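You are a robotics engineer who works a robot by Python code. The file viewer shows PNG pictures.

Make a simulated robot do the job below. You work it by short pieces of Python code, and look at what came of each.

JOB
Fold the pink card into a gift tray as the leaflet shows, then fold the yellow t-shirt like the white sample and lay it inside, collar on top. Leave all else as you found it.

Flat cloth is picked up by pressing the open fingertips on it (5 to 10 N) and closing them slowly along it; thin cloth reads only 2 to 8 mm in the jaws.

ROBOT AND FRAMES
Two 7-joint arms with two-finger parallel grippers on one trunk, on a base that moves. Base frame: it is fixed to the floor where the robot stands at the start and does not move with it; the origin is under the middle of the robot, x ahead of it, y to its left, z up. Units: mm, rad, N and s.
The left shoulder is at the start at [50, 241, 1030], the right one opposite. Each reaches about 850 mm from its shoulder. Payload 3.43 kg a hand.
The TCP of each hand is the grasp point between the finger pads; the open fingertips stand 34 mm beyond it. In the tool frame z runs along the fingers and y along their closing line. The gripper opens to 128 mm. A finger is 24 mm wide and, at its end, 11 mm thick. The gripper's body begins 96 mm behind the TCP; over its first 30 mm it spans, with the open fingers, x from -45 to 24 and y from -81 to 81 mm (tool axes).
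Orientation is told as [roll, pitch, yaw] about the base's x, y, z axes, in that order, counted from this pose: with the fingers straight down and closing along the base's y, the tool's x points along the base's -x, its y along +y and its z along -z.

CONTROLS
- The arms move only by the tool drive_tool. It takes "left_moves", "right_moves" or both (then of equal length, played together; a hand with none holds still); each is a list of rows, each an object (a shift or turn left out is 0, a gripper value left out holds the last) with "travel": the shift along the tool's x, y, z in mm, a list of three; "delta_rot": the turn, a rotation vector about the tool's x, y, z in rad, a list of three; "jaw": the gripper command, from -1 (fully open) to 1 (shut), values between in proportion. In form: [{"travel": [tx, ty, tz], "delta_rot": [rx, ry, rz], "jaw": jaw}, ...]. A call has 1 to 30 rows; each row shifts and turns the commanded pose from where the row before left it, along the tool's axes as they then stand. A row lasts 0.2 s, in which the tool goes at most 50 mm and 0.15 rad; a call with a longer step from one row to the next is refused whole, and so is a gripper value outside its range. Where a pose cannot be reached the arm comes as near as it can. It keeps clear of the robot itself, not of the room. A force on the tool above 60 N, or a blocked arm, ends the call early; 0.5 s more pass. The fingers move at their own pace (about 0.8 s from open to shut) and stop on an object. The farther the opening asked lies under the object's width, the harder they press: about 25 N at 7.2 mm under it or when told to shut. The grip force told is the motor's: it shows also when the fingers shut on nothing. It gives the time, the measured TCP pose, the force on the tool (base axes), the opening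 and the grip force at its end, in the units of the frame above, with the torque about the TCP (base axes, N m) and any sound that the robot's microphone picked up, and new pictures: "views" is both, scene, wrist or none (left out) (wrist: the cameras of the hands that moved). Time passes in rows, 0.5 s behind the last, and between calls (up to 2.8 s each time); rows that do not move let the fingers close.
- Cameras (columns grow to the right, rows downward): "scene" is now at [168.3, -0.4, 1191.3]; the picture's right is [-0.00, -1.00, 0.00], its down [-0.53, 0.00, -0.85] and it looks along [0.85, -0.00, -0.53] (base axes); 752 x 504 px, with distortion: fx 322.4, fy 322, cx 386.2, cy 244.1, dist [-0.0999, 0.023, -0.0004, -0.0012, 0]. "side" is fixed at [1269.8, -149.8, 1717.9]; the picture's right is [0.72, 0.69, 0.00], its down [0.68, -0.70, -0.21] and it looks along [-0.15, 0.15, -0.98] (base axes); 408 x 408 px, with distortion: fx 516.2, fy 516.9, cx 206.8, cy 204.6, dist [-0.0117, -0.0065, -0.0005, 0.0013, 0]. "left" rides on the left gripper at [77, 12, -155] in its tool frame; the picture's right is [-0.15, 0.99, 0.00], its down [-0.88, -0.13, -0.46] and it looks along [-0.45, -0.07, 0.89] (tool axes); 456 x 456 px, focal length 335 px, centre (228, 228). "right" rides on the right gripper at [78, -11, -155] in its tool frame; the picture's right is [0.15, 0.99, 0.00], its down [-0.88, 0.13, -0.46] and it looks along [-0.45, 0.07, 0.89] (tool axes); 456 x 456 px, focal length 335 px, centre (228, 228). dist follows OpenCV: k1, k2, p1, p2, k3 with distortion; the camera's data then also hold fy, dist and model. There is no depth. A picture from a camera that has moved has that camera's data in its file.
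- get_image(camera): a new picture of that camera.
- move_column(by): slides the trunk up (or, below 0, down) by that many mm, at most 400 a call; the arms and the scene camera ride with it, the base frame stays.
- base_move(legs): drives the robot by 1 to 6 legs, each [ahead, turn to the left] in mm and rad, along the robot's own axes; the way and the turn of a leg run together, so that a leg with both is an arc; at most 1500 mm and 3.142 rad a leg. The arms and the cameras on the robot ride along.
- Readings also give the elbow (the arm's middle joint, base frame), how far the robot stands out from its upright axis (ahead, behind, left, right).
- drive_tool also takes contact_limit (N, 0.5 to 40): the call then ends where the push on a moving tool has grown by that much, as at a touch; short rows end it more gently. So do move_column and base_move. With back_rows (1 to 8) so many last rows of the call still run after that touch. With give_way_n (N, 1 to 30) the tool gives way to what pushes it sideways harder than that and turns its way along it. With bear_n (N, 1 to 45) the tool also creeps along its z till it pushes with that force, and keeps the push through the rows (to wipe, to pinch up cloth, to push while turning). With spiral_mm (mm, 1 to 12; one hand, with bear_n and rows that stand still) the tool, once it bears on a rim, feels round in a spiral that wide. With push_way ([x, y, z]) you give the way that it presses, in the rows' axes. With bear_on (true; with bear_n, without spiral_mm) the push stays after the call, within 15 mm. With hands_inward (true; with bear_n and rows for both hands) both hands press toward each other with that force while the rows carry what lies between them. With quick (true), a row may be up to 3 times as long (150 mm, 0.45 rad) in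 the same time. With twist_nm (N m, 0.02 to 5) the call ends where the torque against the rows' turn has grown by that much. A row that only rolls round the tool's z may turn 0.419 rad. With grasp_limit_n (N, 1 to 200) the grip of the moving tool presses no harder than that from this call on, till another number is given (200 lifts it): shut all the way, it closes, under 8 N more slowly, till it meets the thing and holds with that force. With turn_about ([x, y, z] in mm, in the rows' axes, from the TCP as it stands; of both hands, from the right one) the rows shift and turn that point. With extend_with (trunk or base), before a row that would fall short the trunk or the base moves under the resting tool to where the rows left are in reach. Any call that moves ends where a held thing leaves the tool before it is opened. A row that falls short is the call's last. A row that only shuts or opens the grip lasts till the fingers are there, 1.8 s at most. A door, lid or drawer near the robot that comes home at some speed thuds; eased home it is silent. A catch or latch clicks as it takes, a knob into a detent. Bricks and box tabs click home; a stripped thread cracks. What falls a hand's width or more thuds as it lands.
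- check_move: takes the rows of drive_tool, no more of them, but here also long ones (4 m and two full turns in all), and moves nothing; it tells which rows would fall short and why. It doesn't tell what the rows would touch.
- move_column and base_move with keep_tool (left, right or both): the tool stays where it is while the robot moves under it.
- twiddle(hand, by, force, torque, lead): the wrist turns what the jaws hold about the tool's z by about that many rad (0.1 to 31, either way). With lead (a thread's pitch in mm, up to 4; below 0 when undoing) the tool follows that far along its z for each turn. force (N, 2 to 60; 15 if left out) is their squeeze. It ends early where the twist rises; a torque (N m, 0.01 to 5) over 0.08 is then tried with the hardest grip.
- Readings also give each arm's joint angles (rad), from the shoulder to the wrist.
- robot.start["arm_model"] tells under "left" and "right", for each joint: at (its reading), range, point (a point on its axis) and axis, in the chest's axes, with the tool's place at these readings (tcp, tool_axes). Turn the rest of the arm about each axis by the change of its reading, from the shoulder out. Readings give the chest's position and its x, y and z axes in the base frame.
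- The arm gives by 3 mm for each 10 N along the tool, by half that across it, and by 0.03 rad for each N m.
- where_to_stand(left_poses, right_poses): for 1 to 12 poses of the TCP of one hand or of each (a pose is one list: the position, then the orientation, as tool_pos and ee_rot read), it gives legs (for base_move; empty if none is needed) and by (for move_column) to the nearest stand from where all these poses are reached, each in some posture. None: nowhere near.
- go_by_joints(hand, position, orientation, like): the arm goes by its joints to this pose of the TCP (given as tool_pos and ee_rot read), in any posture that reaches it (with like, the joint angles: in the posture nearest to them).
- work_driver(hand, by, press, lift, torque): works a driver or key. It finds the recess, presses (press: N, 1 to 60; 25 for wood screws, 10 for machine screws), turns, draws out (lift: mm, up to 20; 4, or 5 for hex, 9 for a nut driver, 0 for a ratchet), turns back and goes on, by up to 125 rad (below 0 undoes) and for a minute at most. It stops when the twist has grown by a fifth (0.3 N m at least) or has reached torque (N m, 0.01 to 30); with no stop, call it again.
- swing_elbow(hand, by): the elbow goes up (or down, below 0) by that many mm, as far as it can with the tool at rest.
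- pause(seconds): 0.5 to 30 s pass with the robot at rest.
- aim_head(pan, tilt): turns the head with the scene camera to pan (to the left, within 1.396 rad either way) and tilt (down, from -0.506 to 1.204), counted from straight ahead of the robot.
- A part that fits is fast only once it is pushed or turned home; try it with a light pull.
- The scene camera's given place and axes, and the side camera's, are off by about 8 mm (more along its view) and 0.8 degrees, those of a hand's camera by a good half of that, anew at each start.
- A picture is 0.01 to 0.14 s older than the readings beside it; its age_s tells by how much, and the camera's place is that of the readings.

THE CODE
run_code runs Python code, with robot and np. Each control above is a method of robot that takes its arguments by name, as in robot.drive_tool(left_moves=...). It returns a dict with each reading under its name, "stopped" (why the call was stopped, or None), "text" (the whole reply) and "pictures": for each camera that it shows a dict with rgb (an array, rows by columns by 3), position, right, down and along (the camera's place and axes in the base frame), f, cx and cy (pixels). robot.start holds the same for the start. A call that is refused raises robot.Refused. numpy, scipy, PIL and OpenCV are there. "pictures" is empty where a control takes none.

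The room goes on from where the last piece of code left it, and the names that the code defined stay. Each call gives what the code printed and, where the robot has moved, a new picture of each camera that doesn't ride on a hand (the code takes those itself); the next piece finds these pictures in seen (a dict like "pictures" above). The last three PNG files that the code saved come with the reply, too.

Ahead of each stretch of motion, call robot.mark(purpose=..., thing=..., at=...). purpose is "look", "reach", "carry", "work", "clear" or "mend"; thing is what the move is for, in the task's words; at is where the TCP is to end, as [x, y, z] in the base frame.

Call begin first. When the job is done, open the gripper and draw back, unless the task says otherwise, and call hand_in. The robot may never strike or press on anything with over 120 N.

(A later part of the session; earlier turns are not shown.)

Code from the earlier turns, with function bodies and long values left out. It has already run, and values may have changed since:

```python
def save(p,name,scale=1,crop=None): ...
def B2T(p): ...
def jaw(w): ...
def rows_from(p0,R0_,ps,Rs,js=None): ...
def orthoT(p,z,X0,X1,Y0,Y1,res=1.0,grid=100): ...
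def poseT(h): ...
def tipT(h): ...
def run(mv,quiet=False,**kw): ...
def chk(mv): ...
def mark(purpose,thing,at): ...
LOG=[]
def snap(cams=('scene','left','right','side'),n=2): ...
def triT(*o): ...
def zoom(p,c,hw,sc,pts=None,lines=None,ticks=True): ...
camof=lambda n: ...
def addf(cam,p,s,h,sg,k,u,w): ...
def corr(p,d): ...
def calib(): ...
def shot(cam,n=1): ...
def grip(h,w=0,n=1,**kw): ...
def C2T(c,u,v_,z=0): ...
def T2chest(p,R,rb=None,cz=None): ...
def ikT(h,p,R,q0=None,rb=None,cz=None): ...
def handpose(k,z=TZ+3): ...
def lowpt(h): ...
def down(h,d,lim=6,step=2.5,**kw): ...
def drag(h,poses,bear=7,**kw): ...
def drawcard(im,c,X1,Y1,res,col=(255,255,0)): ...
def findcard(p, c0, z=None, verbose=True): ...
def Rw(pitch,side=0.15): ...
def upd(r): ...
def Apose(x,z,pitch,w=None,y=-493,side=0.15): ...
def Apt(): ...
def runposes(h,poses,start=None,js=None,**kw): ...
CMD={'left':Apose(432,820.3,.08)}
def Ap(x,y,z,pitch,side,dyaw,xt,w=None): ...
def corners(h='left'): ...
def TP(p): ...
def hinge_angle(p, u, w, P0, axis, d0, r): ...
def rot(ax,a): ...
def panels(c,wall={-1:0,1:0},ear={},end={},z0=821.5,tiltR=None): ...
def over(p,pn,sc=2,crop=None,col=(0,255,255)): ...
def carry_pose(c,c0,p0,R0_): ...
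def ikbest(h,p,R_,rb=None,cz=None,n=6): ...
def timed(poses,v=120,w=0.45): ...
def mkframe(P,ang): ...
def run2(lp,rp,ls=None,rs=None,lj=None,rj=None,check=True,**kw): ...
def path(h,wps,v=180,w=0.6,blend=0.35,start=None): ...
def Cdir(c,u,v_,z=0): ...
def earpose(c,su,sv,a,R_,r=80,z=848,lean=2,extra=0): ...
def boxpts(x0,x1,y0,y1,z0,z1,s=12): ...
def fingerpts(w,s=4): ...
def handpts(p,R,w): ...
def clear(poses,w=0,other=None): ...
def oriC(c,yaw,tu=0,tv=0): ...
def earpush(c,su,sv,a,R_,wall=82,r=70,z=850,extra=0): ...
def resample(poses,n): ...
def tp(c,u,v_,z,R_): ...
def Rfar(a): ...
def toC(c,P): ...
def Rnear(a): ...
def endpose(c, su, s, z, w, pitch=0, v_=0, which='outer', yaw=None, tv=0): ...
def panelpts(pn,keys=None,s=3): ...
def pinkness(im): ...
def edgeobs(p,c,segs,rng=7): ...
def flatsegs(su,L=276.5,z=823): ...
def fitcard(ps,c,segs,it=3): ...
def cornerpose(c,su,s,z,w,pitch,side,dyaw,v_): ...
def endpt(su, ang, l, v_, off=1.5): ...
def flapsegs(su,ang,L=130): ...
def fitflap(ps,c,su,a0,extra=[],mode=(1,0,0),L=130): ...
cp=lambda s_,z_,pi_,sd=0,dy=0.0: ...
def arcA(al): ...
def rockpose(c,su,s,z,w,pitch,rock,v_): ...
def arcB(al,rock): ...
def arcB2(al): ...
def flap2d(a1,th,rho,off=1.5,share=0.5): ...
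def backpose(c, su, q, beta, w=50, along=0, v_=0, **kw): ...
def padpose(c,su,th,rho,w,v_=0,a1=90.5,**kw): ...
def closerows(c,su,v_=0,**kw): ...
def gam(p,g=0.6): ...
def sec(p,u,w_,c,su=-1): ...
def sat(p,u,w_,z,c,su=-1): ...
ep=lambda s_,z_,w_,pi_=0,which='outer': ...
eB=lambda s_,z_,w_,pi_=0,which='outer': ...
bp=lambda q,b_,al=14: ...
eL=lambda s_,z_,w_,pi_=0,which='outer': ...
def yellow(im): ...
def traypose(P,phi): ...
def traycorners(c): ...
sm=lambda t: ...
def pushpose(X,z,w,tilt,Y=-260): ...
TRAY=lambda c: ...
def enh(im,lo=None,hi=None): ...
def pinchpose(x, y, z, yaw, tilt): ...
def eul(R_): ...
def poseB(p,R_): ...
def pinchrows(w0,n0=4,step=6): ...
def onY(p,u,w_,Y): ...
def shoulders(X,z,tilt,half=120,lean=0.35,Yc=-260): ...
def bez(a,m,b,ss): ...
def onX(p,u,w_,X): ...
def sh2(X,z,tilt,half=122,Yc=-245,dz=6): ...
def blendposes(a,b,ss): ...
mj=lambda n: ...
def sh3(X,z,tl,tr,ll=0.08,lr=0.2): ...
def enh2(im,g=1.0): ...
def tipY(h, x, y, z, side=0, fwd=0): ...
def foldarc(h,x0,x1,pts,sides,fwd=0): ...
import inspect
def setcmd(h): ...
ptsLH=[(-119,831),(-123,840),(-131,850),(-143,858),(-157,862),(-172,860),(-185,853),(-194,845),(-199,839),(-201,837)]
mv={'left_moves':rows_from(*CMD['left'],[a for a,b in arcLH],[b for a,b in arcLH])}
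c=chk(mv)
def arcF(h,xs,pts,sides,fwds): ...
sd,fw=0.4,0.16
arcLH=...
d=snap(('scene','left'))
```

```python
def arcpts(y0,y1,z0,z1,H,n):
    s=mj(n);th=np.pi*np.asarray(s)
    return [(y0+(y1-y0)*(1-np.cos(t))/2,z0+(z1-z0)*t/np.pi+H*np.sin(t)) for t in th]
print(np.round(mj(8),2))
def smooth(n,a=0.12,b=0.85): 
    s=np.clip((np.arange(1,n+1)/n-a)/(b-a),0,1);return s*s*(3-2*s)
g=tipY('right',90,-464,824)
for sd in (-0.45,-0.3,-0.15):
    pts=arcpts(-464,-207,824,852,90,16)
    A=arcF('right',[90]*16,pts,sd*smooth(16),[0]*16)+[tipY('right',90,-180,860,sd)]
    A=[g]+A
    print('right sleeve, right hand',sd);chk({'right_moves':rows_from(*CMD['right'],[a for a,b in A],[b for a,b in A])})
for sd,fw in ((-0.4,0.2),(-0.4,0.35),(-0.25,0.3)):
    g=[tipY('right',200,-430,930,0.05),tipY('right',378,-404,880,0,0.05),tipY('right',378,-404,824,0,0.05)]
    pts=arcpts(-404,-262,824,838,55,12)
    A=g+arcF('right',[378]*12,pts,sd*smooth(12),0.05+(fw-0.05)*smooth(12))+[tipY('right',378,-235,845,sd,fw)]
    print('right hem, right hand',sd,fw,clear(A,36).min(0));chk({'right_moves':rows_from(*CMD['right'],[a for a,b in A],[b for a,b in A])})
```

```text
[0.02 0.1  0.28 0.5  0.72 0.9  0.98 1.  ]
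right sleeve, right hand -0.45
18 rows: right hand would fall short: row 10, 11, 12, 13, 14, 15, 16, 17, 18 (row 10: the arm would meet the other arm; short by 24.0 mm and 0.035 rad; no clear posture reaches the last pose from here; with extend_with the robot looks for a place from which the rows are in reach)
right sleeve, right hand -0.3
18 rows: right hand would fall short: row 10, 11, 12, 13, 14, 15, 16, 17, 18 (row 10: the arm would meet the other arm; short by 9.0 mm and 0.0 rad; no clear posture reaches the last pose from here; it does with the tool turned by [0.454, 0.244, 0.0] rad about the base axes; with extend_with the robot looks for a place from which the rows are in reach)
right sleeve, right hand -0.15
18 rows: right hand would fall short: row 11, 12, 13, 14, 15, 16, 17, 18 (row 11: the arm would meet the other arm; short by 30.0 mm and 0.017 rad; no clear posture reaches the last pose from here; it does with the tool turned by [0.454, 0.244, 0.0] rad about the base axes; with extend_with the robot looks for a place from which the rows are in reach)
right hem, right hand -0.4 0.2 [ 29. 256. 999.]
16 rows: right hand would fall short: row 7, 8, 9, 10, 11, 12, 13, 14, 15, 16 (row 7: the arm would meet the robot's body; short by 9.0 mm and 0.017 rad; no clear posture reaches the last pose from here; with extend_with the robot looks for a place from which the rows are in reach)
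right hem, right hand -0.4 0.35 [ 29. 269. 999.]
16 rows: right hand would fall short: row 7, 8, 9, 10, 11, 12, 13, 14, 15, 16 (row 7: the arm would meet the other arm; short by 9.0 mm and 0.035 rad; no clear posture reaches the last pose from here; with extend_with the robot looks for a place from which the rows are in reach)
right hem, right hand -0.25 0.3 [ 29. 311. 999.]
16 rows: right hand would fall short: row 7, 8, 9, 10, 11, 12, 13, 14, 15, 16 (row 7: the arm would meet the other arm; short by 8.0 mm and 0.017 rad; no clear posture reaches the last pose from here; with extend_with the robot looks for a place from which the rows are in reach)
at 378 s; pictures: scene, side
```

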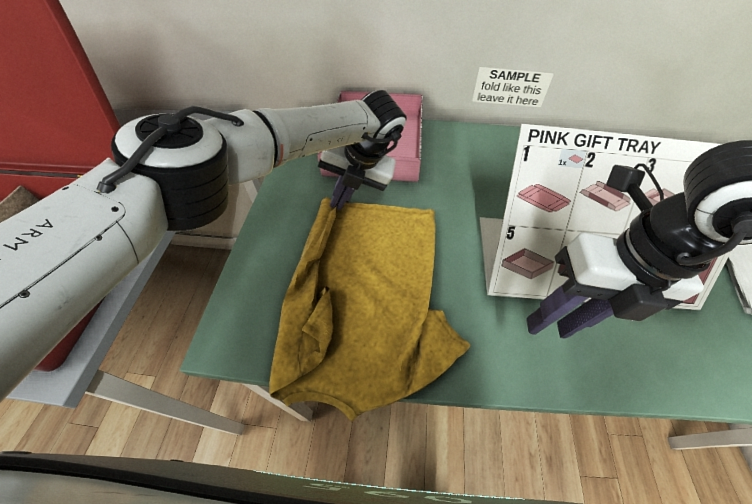

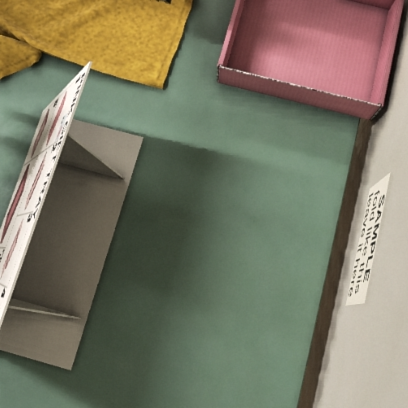

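```python
def chk2(lp,rp,ls=None,rs=None):
    n=max(len(lp),len(rp));lp=list(lp)+[lp[-1]]*(n-len(lp));rp=list(rp)+[rp[-1]]*(n-len(rp))
    return chk({'left_moves':rows_from(*(ls or CMD['left']),[a for a,b in lp],[b for a,b in lp]),'right_moves':rows_from(*(rs or CMD['right']),[a for a,b in rp],[b for a,b in rp])})
Rw=tipY('right',70,-690,935,0.15)
pre=[tipY('left',370,-240,880,0.3,0.16),tipY('left',200,-380,930,0,0.05),tipY('left',90,-464,870),tipY('left',90,-464,824)]
pts=arcpts(-464,-207,824,852,90,10)
A=pre+arcF('left',[90]*10,pts,-0.45*smooth(10),[0]*10)+[tipY('left',90,-180,865,-0.45)]
print(clear(A,36,other=(*Rw,36)).min(0),clear([Rw],36));chk2(A,[Rw])
for sd0,fw in ((0,0.2),(0,0.3),(-0.1,0.2),(-0.2,0.15)):
    g=[tipY('left',200,-250,930,-0.3,0.1),tipY('left',372,-400,880,sd0,fw),tipY('left',372,-400,826,sd0,fw)]
    pts=arcpts(-400,-262,826,838,55,8)
    B=g+arcF('left',[378]*8,pts,sd0+(-0.4-sd0)*smooth(8),fw+(0.05-fw)*smooth(8))+[tipY('left',378,-235,845,-0.4,0.05)]
    print(sd0,fw,clear(B,36,other=(*Rw,36)).min(0));chk2(A+B,[Rw])
```

```text
[ 90. 240.  82.] [[148. 841. 999.]]
15 rows: every row is in reach
0 0.2 [ 33. 256. 241.]
27 rows: left hand would fall short: row 18, 19, 20 (row 18: the arm would meet the robot's body; short by 37.0 mm and 0.0 rad; another posture of the arm reaches the last pose; with extend_with the robot looks for a place from which the rows are in reach)
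0 0.3 [ 33. 256. 228.]
27 rows: every row is in reach
-0.1 0.2 [ 48. 256. 252.]
27 rows: every row is in reach
-0.2 0.15 [ 61. 256. 273.]
27 rows: every row is in reach
at 378 s; pictures: scene, side
```

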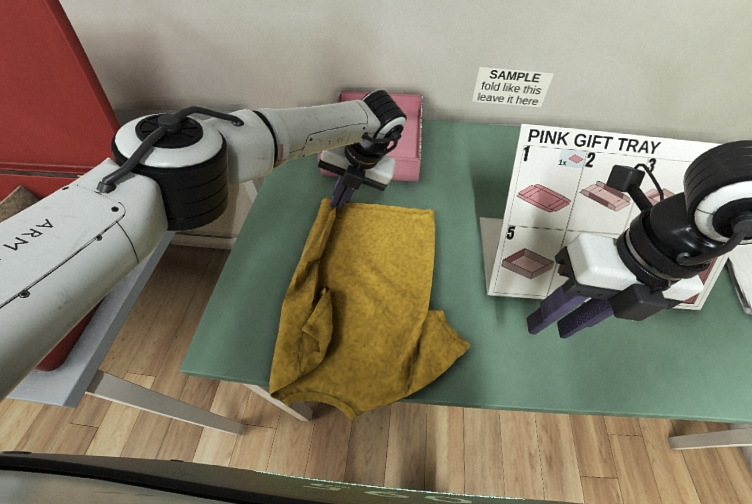

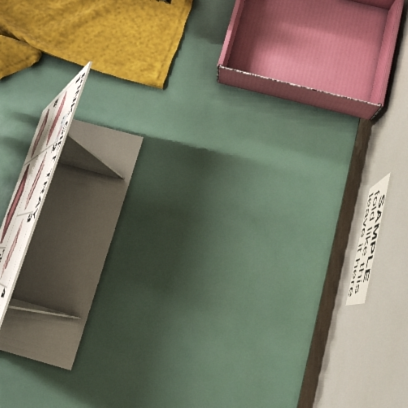

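```python
sd,fw=0.4,0.16
rel=[tipY('left',380,y,z,sd,fw) for y,z in [(-203,837),(-205,837.5),(-206,838.5),(-208,839),(-213,839.5),(-221,840),(-230,844),(-238,856)]]+[tipY('left',372,-248,875,0.35,0.16),tipY('left',362,-256,888,0.3,0.15)]
relj=[None,jaw(16),jaw(24),None,None,None,None,None,jaw(36),None]
mark('clear','yellow t-shirt, left side',rel[-1][0])
r=runposes('left',rel,start=CMD['left'],js=relj);CMD['left']=rel[-1]
d=snap(('scene','left','right'))
save(d['left'],'a.png',1.5)
save(orthoT(d['scene'],824,-100,500,-560,20,0.7,50),'b.png')
save(orthoT(d['right'],823,-20,200,-520,-340,0.3,20),'c.png')
```

```text
t 381.4 stopped None
left T [ 357.116 -265.441  916.2  ] rpy [-0.311, 0.133, -2.691] F(T) [ 1.038  0.23  -0.6  ] w 36.1 g 0.1 elb [ 104.337 -140.13  1199.   ]
right T [  83.658 -565.357  969.3  ] rpy [-0.15, -0.002, -2.639] F(T) [-1.51  -0.883  0.2  ] w 36.1 g 0.2 elb [ -48.163 -855.843 1292.   ]
at 381 s; pictures: scene, side, a.png, b.png, c.png
```

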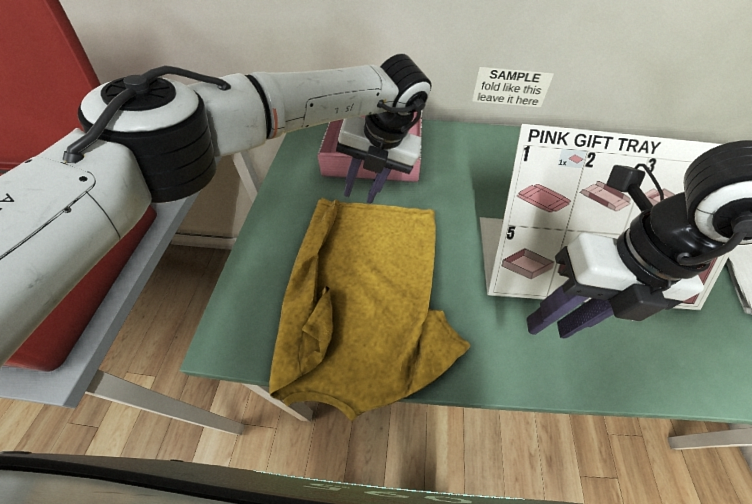

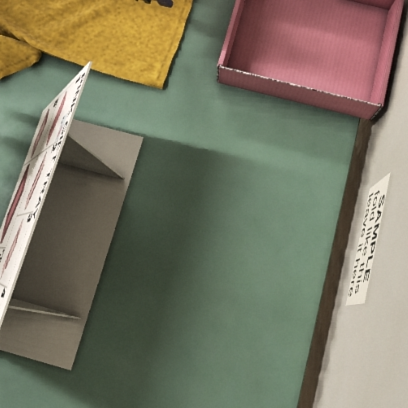

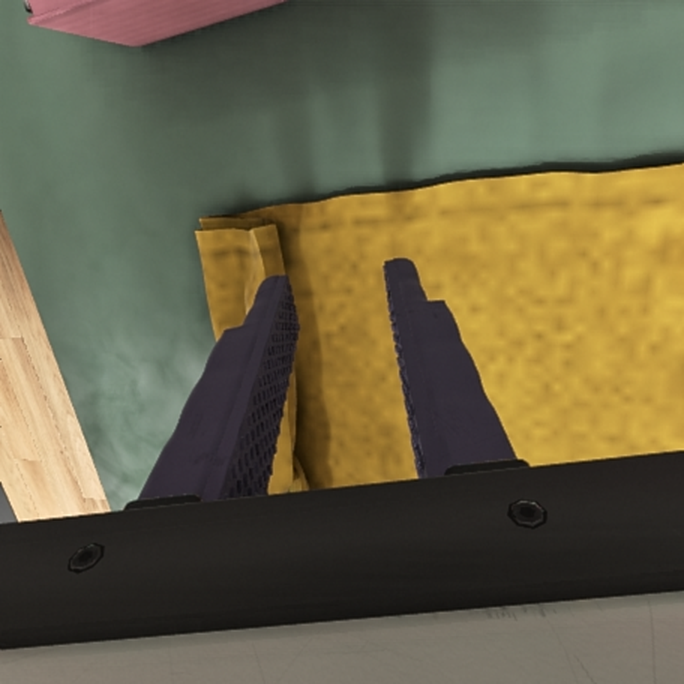

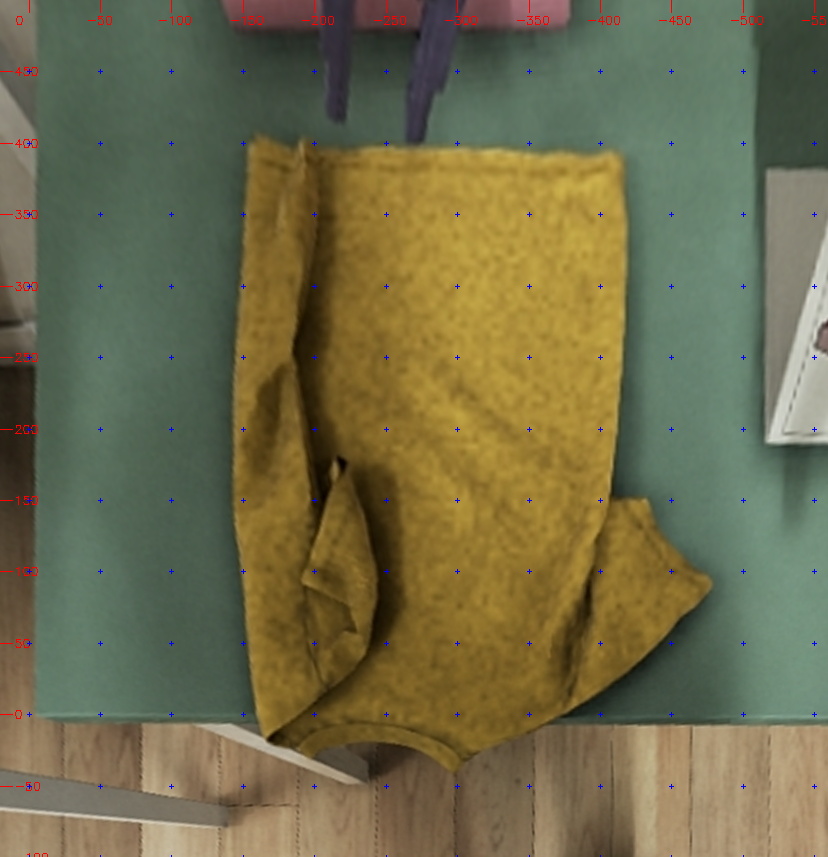

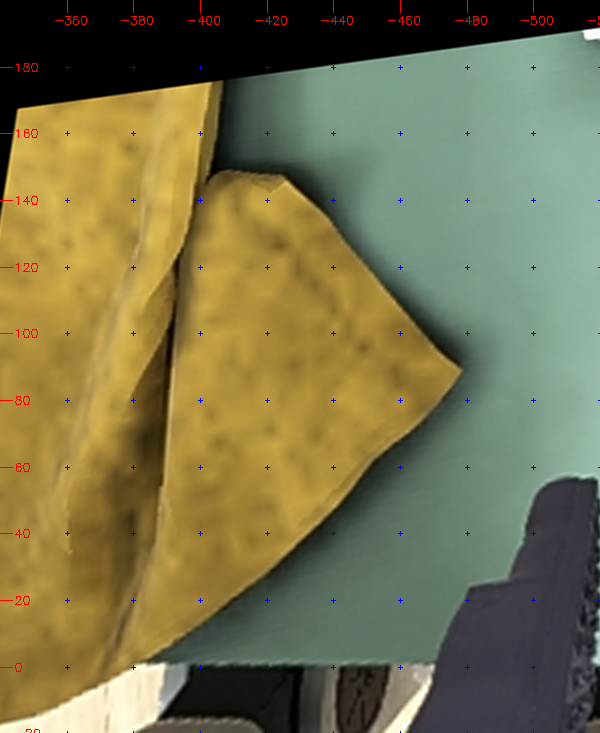

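```python
above=tipY('left',91,-465,850)
lp=path('left',[(*tipY('left',230,-370,915,0.1,0.06),None),(*tipY('left',100,-458,880),None),(*above,None),(*tipY('left',91,-465,828),None)],v=170,w=0.6,start=CMD['left'])
rp=timed(blendposes(CMD['right'],Rw,np.linspace(0,1,10)),v=150)
n=len(lp);print(n,len(rp))
rp2=rp+[rp[-1]]*(n-len(rp))
print([clear([a],36,other=(*b,36))[0].tolist() for a,b in zip(lp,rp2)])
mark('reach','yellow t-shirt, right sleeve',lp[-1][0])
r=run2(lp,rp,ls=CMD['left'],rs=CMD['right'])
d=snap(('scene','left','right'))
save(np.hstack([d['left']['rgb'],d['right']['rgb']]),'a.png',1.5);print(tipT('left'))
```

```text
13 6
[[115.0, 416.0, 203.0], [101.0, 434.0, 198.0], [88.0, 456.0, 192.0], [80.0, 478.0, 190.0], [74.0, 496.0, 186.0], [78.0, 515.0, 173.0], [87.0, 535.0, 150.0], [89.0, 550.0, 130.0], [87.0, 561.0, 113.0], [93.0, 573.0, 98.0], [95.0, 580.0, 85.0], [90.0, 576.0, 87.0], [89.0, 573.0, 92.0]]
13 rows: every row is in reach
t 385.0 stopped None
left T [  90.475 -463.173  859.9  ] rpy [-0.003, -0.007, -2.644] F(T) [ 0.662 -0.249  0.2  ] w 36.1 g 0.1 elb [  92.956 -169.242 1156.   ]
right T [  68.112 -695.14   969.3  ] rpy [-0.15, -0.002, -2.639] F(T) [-0.025 -0.67   0.4  ] w 36.1 g 0.1 elb [-174.82  -903.918 1229.   ]
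[  90.238 -463.07   825.901]
at 385 s; pictures: scene, side, a.png
```

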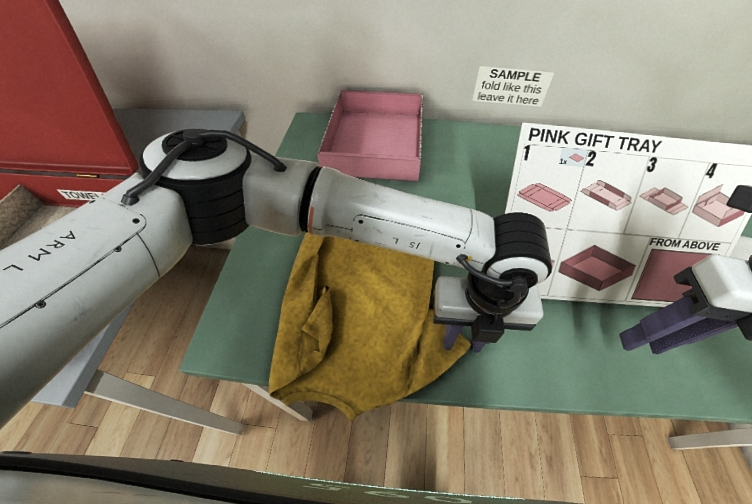

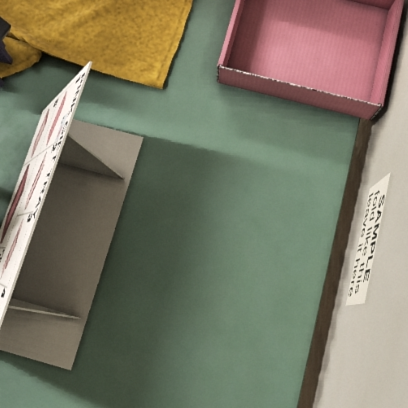

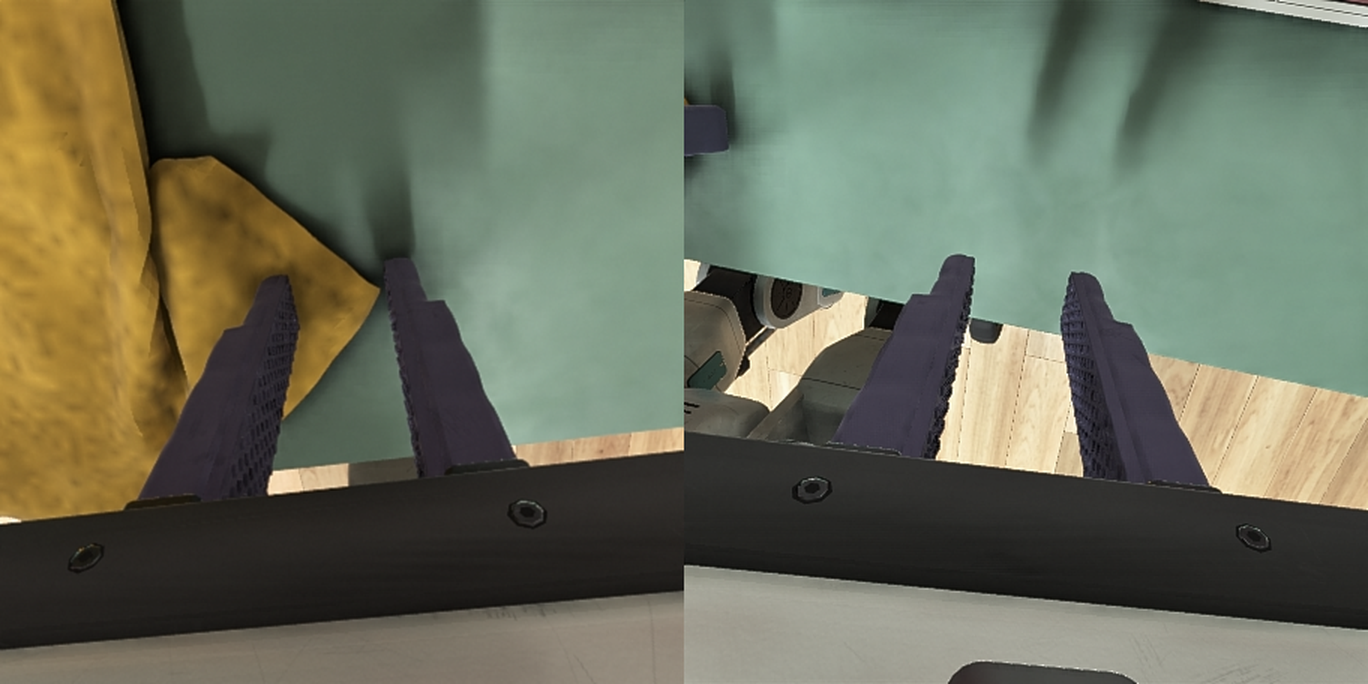

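```python
r=run({'left_moves':pinchrows(36,n0=3)},bear_n=7);setcmd('left')
d=snap(('scene','left'))
save(gam(d['left']),'a.png',1.5);print(tipT('left'))
```

```text
t 397.6 stopped None
left T [  90.444 -462.814  856.2  ] rpy [-0.007, -0.005, -2.643] F(T) [1.303 1.339 6.9  ] w 3.3 g 6.7 elb [  92.476 -170.119 1154.   ]
right T [  67.849 -694.996  969.5  ] rpy [-0.15, -0.002, -2.639] F(T) [-0.065 -0.535  0.4  ] w 36.1 g 0.1 elb [-174.82  -903.918 1229.   ]
left_mean force [0.2, 1.02, 6.7]
right_mean force [0.24, -0.5, 0.39]
[  90.275 -462.576  822.201]
at 398 s; pictures: scene, side, a.png
```

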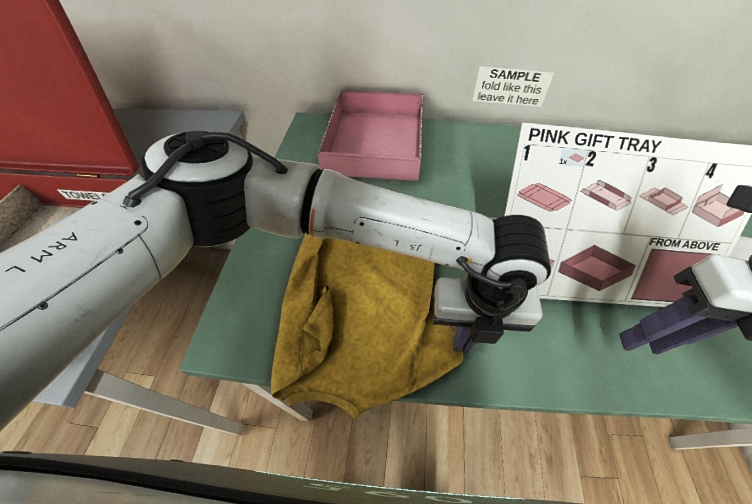

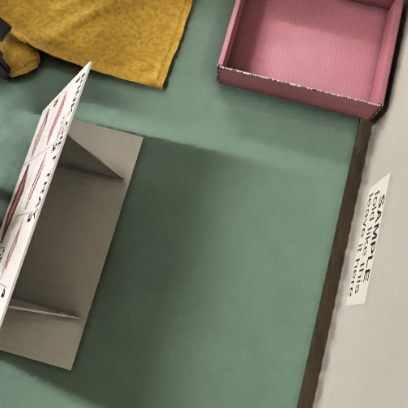

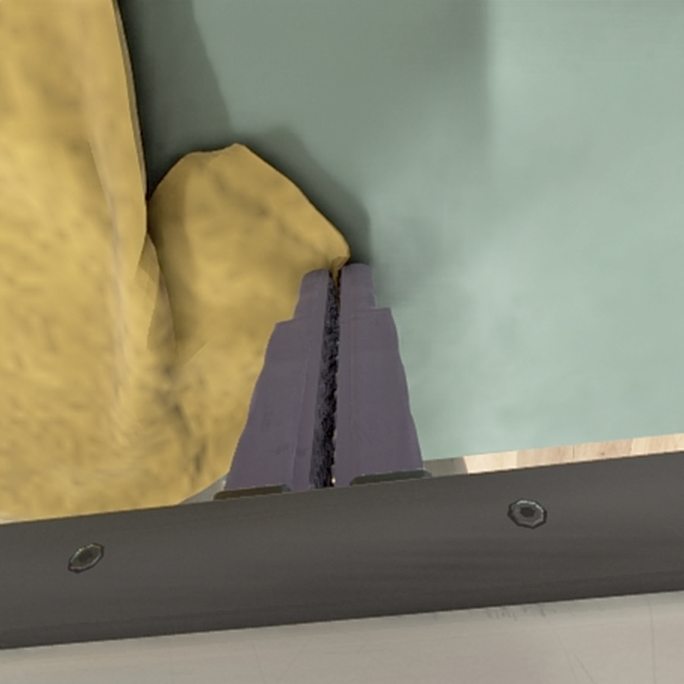

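```python
th=np.linspace(0,np.pi,40)
pts=[(-463+255*(1-np.cos(t))/2*0.85+255*0.15*t/np.pi, 823+(851-823)*t/np.pi+85*np.sin(t)) for t in th]
ss=np.clip((th/np.pi-0.12)/0.75,0,1);ss=ss*ss*(3-2*ss)
arcRS=timed(arcF('left',[90]*40,pts,-0.45*ss,[0]*40),v=125,w=0.45)
mv={'left_moves':rows_from(*CMD['left'],[a for a,b in arcRS],[b for a,b in arcRS])}
c=chk(mv)
if 'every row' in c['text']:
    mark('work','yellow t-shirt, right sleeve',arcRS[-1][0])
    r=run(mv);CMD['left']=arcRS[-1]
    d=snap(('scene','left','side'))
    save(d['left'],'a.png',1.5)
    save(np.hstack([orthoT(d['scene'],824,-100,500,-560,-60,0.7,50),orthoT(d['side'],824,-100,500,-560,-60,0.7,50)]),'b.png')
    print(tipT('left'))
```

```text
16 rows: every row is in reach
t 401.3 stopped None
left T [  89.565 -192.923  880.7  ] rpy [0.454, 0.002, -2.641] F(T) [ 0.624  1.14  -0.6  ] w 3.1 g 6.4 elb [ -62.607  158.79  1170.   ]
right T [  68.112 -695.14   969.3  ] rpy [-0.15, -0.002, -2.639] F(T) [-0.328 -0.391  0.   ] w 36.1 g 0.1 elb [-175.697 -903.437 1229.   ]
[  89.62  -207.834  850.144]
at 401 s; pictures: scene, side, a.png, b.png
```

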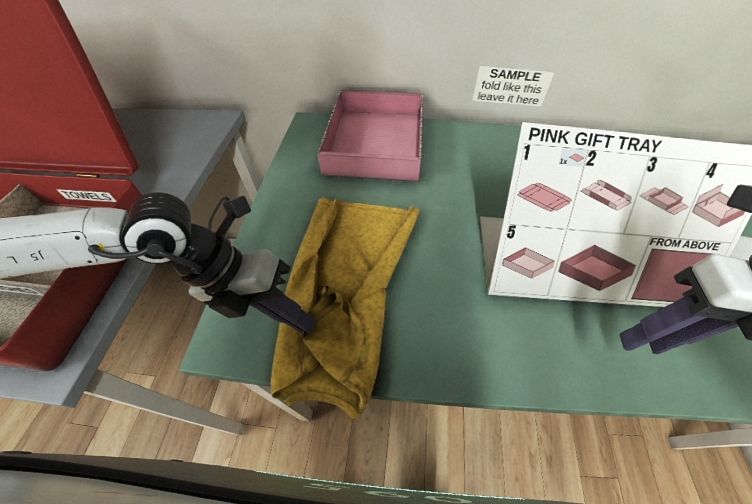

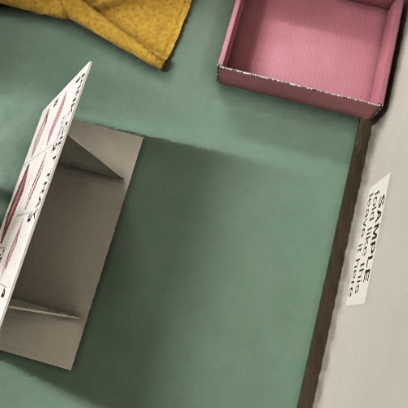

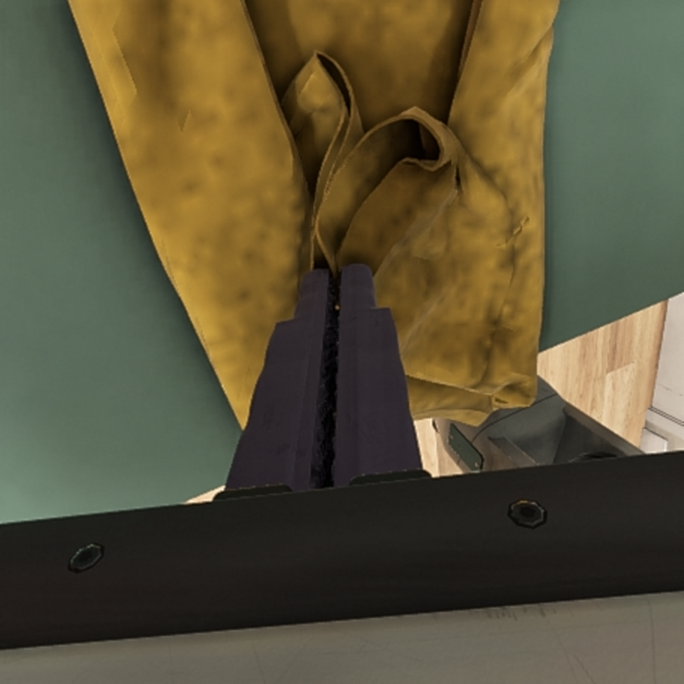

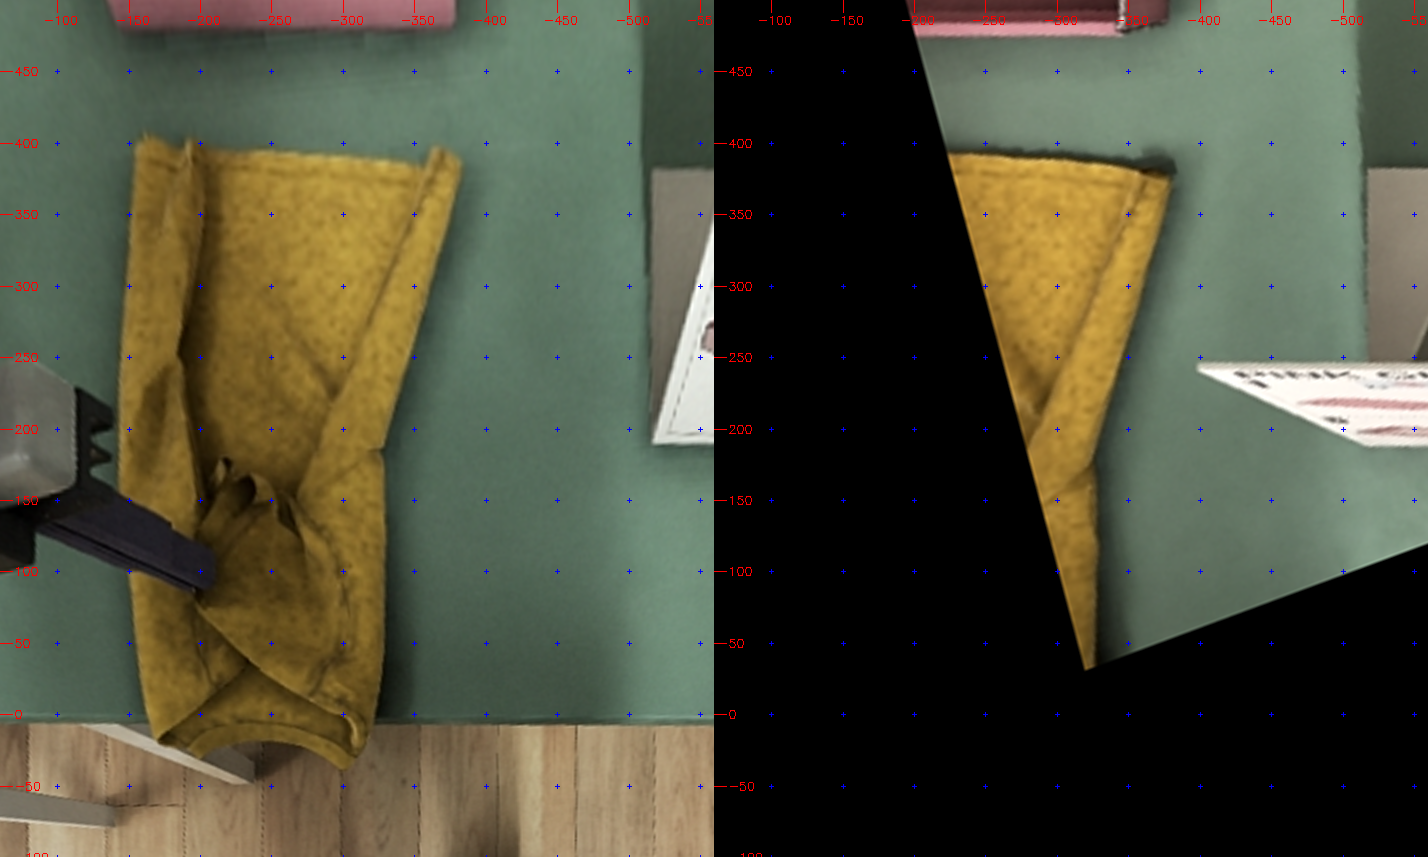

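```python
d=LOG[-1]
save(np.hstack([zoom(gam(d['scene']),(400,225),40,9),zoom(d['side'],(155,42),40,9)]),'a.png')
print(B2T(d['side']['position']),B2T(d['scene']['position']))
```

```text
[ 576.765 -804.309 1712.602] [ -99.218 -351.458 1350.197]
at 401 s; pictures: a.png
```

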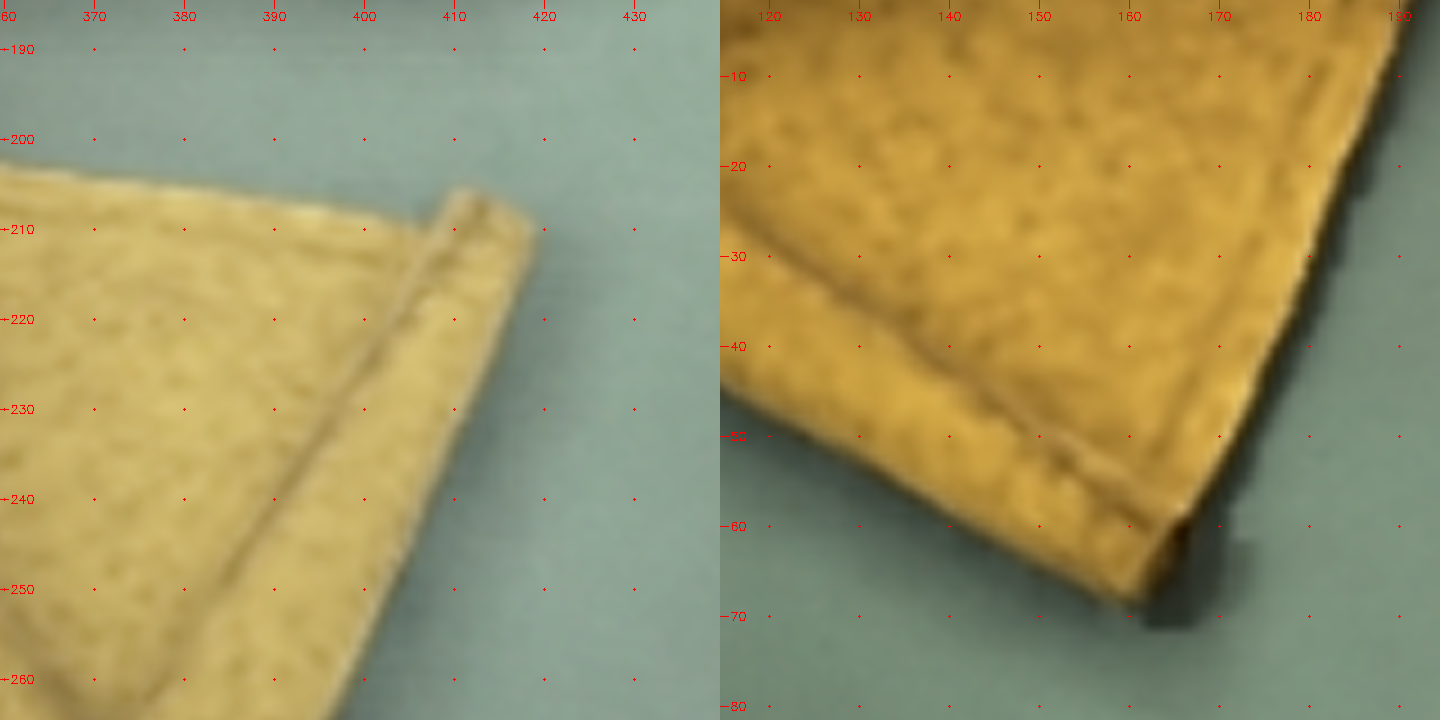

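```python
print(triT((d['scene'],410.5,206),(d['side'],166,56)))
rel=[tipY('left',90,y,z,-0.45) for y,z in [(-209,850),(-209,850),(-208,850.5),(-206,851),(-202,853),(-196,857),(-190,866)]]
relj=[jaw(16),jaw(26),None,None,None,None,jaw(36)]
above=tipY('left',366,-338,878,-0.45,0.1)
pp=path('left',[(*tipY('left',110,-190,900,-0.45),None),(*tipY('left',310,-300,910,-0.45,0.08),None),(*above,None)],v=190,w=0.7,start=rel[-1])
mv={'left_moves':rows_from(*CMD['left'],[a for a,b in rel+pp],[b for a,b in rel+pp],relj+[None]*len(pp))}
c=chk(mv);print(clear(rel+pp,36).min(0))
if 'every row' in c['text']:
    mark('reach','yellow t-shirt, right hem corner',above[0])
    r=run(mv);CMD['left']=pp[-1]
    d=snap(('scene','left','side'))
    save(gam(d['left'],0.8),'a.png',1.8)
    save(np.hstack([orthoT(d['scene'],824,-100,500,-560,-60,0.7,50),orthoT(d['side'],824,-100,500,-560,-60,0.7,50)]),'b.png')
    print(tipT('left'))
```

```text
(array([ 381.303, -361.789,  840.794]), [1.7, 1.7])
18 rows: every row is in reach
[159. 249. 999.]
t 405.7 stopped None
left T [ 363.142 -323.352  907.3  ] rpy [0.452, 0.086, -2.6] F(T) [ 1.311  1.562 -0.9  ] w 36.1 g 0.0 elb [  93.623  -55.595 1157.   ]
right T [  68.025 -695.092  969.3  ] rpy [-0.15, -0.002, -2.639] F(T) [-1.253  0.002  0.2  ] w 36.1 g 0.1 elb [-174.82  -903.918 1229.   ]
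[ 366.369 -338.083  876.827]
at 406 s; pictures: scene, side, a.png, b.png
```

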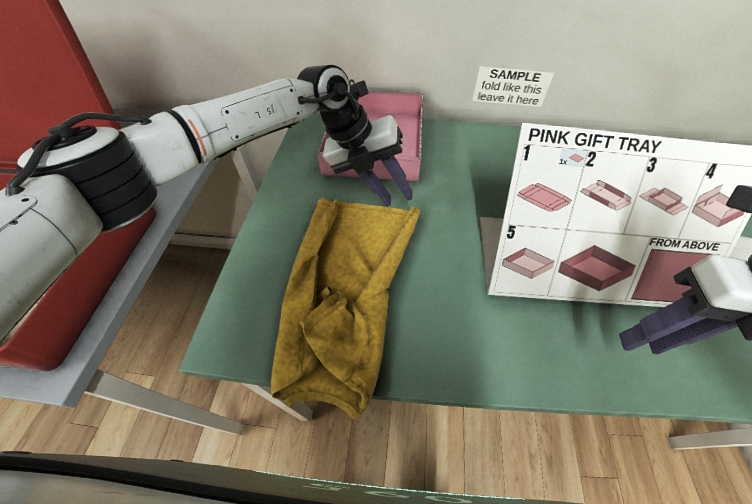

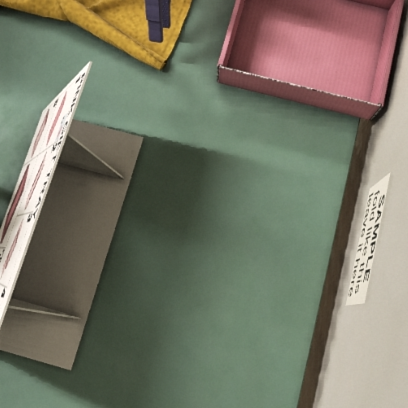

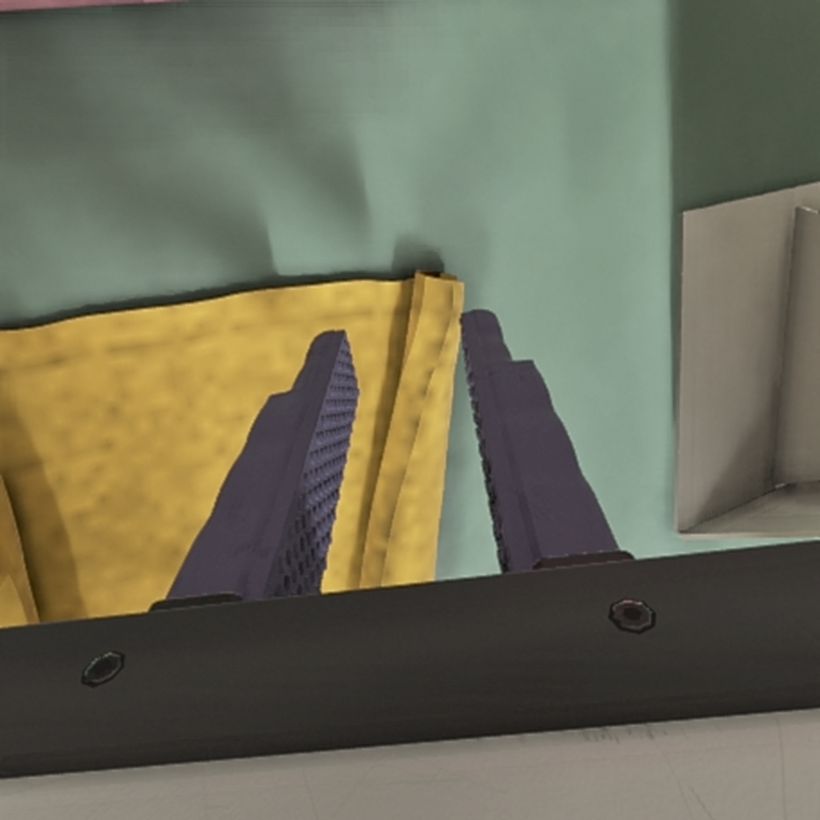

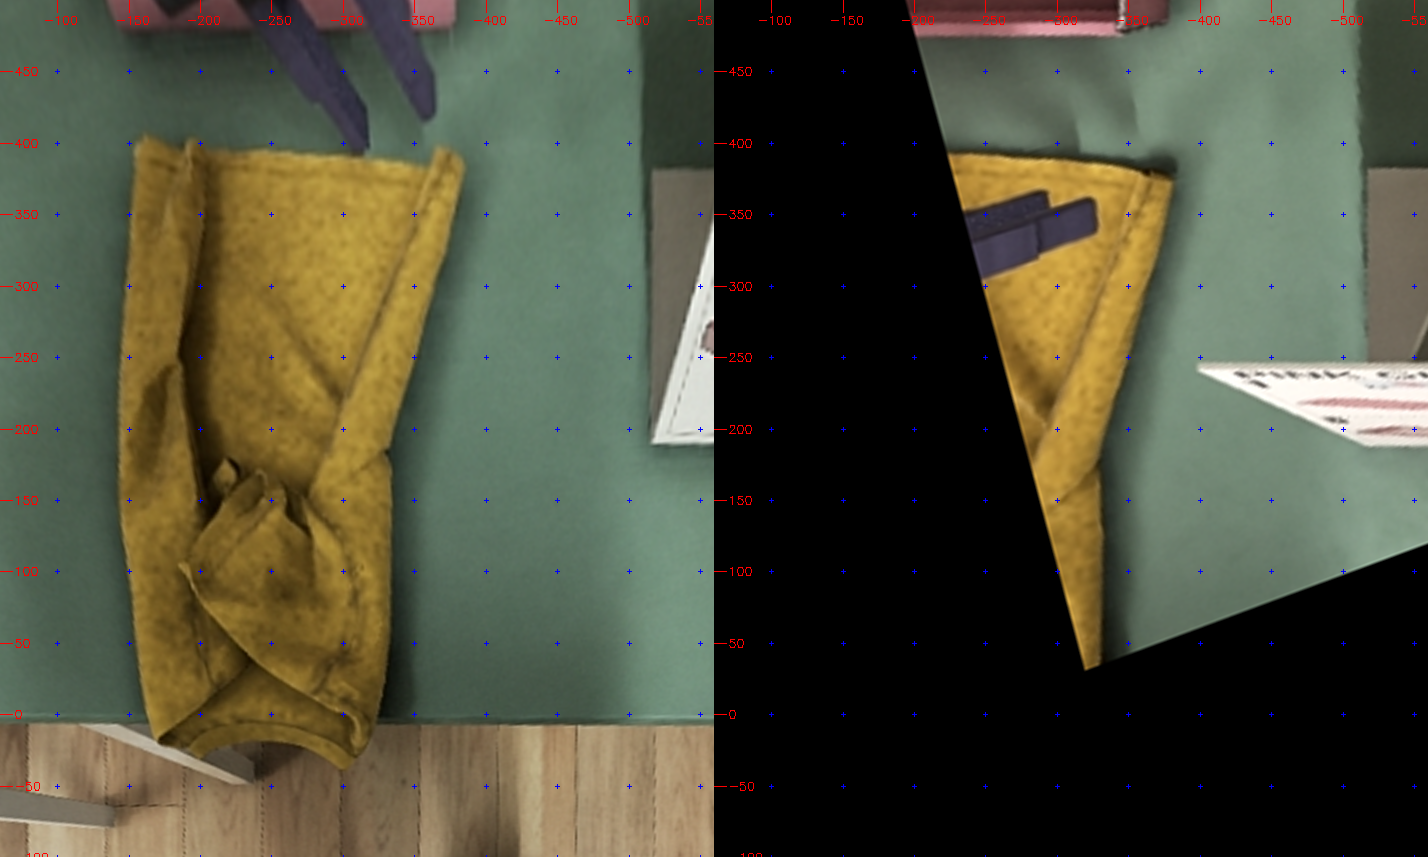

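```python
d=LOG[-1]
save(np.hstack([zoom(gam(d['scene']),(410,215),20,12),zoom(d['side'],(160,58),20,12),zoom(gam(d['left'],0.8),(240,165),30,8)]),'a.png')
print(triT((d['scene'],411,205.8),(d['left'],231,150.5)))
print(triT((d['scene'],413,205.5),(d['left'],236.7,152)))
print(triT((d['scene'],420,211),(d['left'],257.5,156.5),(d['side'],161.5,68.5)))
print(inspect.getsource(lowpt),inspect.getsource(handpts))
```

```text
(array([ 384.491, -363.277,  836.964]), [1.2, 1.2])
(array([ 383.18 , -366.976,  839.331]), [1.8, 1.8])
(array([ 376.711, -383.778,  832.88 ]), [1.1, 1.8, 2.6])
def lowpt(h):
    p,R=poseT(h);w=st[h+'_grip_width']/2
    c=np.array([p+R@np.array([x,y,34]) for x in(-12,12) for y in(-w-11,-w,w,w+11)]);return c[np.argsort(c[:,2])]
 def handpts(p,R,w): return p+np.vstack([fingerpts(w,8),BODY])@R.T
at 406 s; pictures: a.png
```

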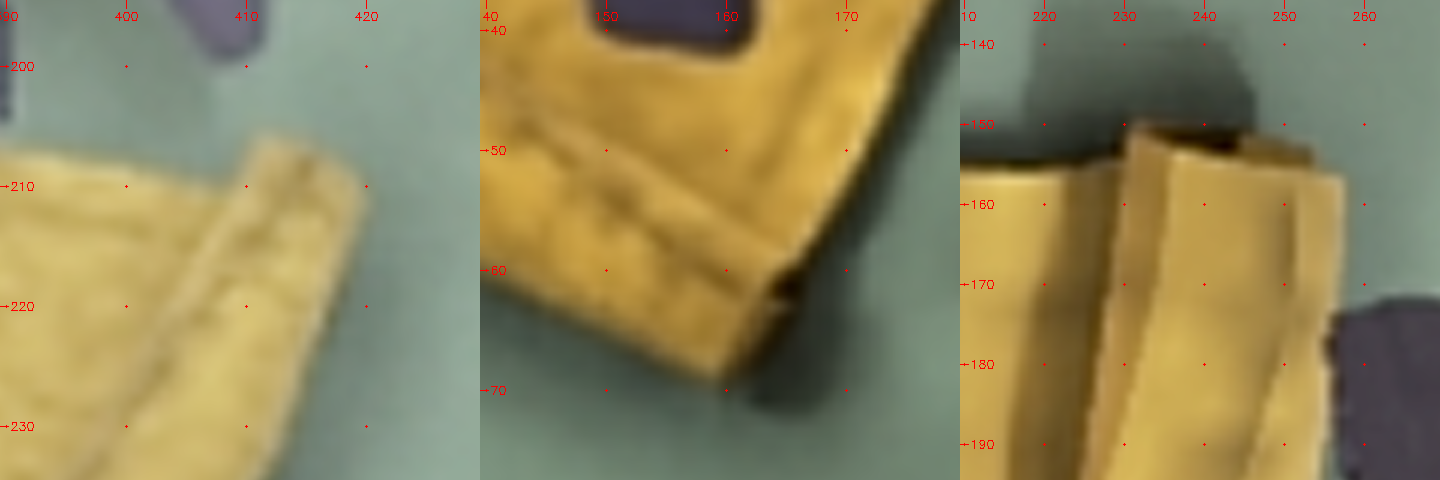

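```python
g=tipY('left',368,-377,842,-0.55,0.1)
pp=path('left',[(*tipY('left',368,-352,842.5,-0.55,0.1),None),(*g,None)],v=55,w=0.4,blend=0.3,start=CMD['left'])
poses=pp+[g]*4
js=[jaw(30)]+[None]*(len(pp)-1)+[jaw(20),jaw(12),1.0,None]
mv={'left_moves':rows_from(*CMD['left'],[a for a,b in poses],[b for a,b in poses],js)}
c=chk(mv);print(clear(poses,36).min(0))
if 'every row' in c['text']:
    r=run(mv);CMD['left']=g
    d=snap(('scene','left','side'))
    save(np.hstack([zoom(gam(d['scene']),(405,215),30,8),zoom(d['side'],(160,58),30,8),zoom(gam(d['left'],0.8),(228,190),60,4)]),'a.png')
    print(tipT('left'))
```

```text
11 rows: every row is in reach
[118. 327. 999.]
t 408.7 stopped None
left T [ 365.022 -359.269  870.   ] rpy [0.55, 0.086, -2.585] F(T) [ 2.262  1.84  -0.4  ] w 0.0 g 19.5 elb [  89.906  -83.203 1129.   ]
right T [  68.112 -695.14   969.3  ] rpy [-0.15, -0.002, -2.639] F(T) [-1.389 -0.038  0.8  ] w 36.1 g 0.0 elb [-174.82  -903.918 1229.   ]
left_mean force [0.98, 2.66, -0.48]
right_mean force [-1.23, -0.69, 0.85]
[ 368.495 -376.875  841.121]
at 409 s; pictures: scene, side, a.png
```

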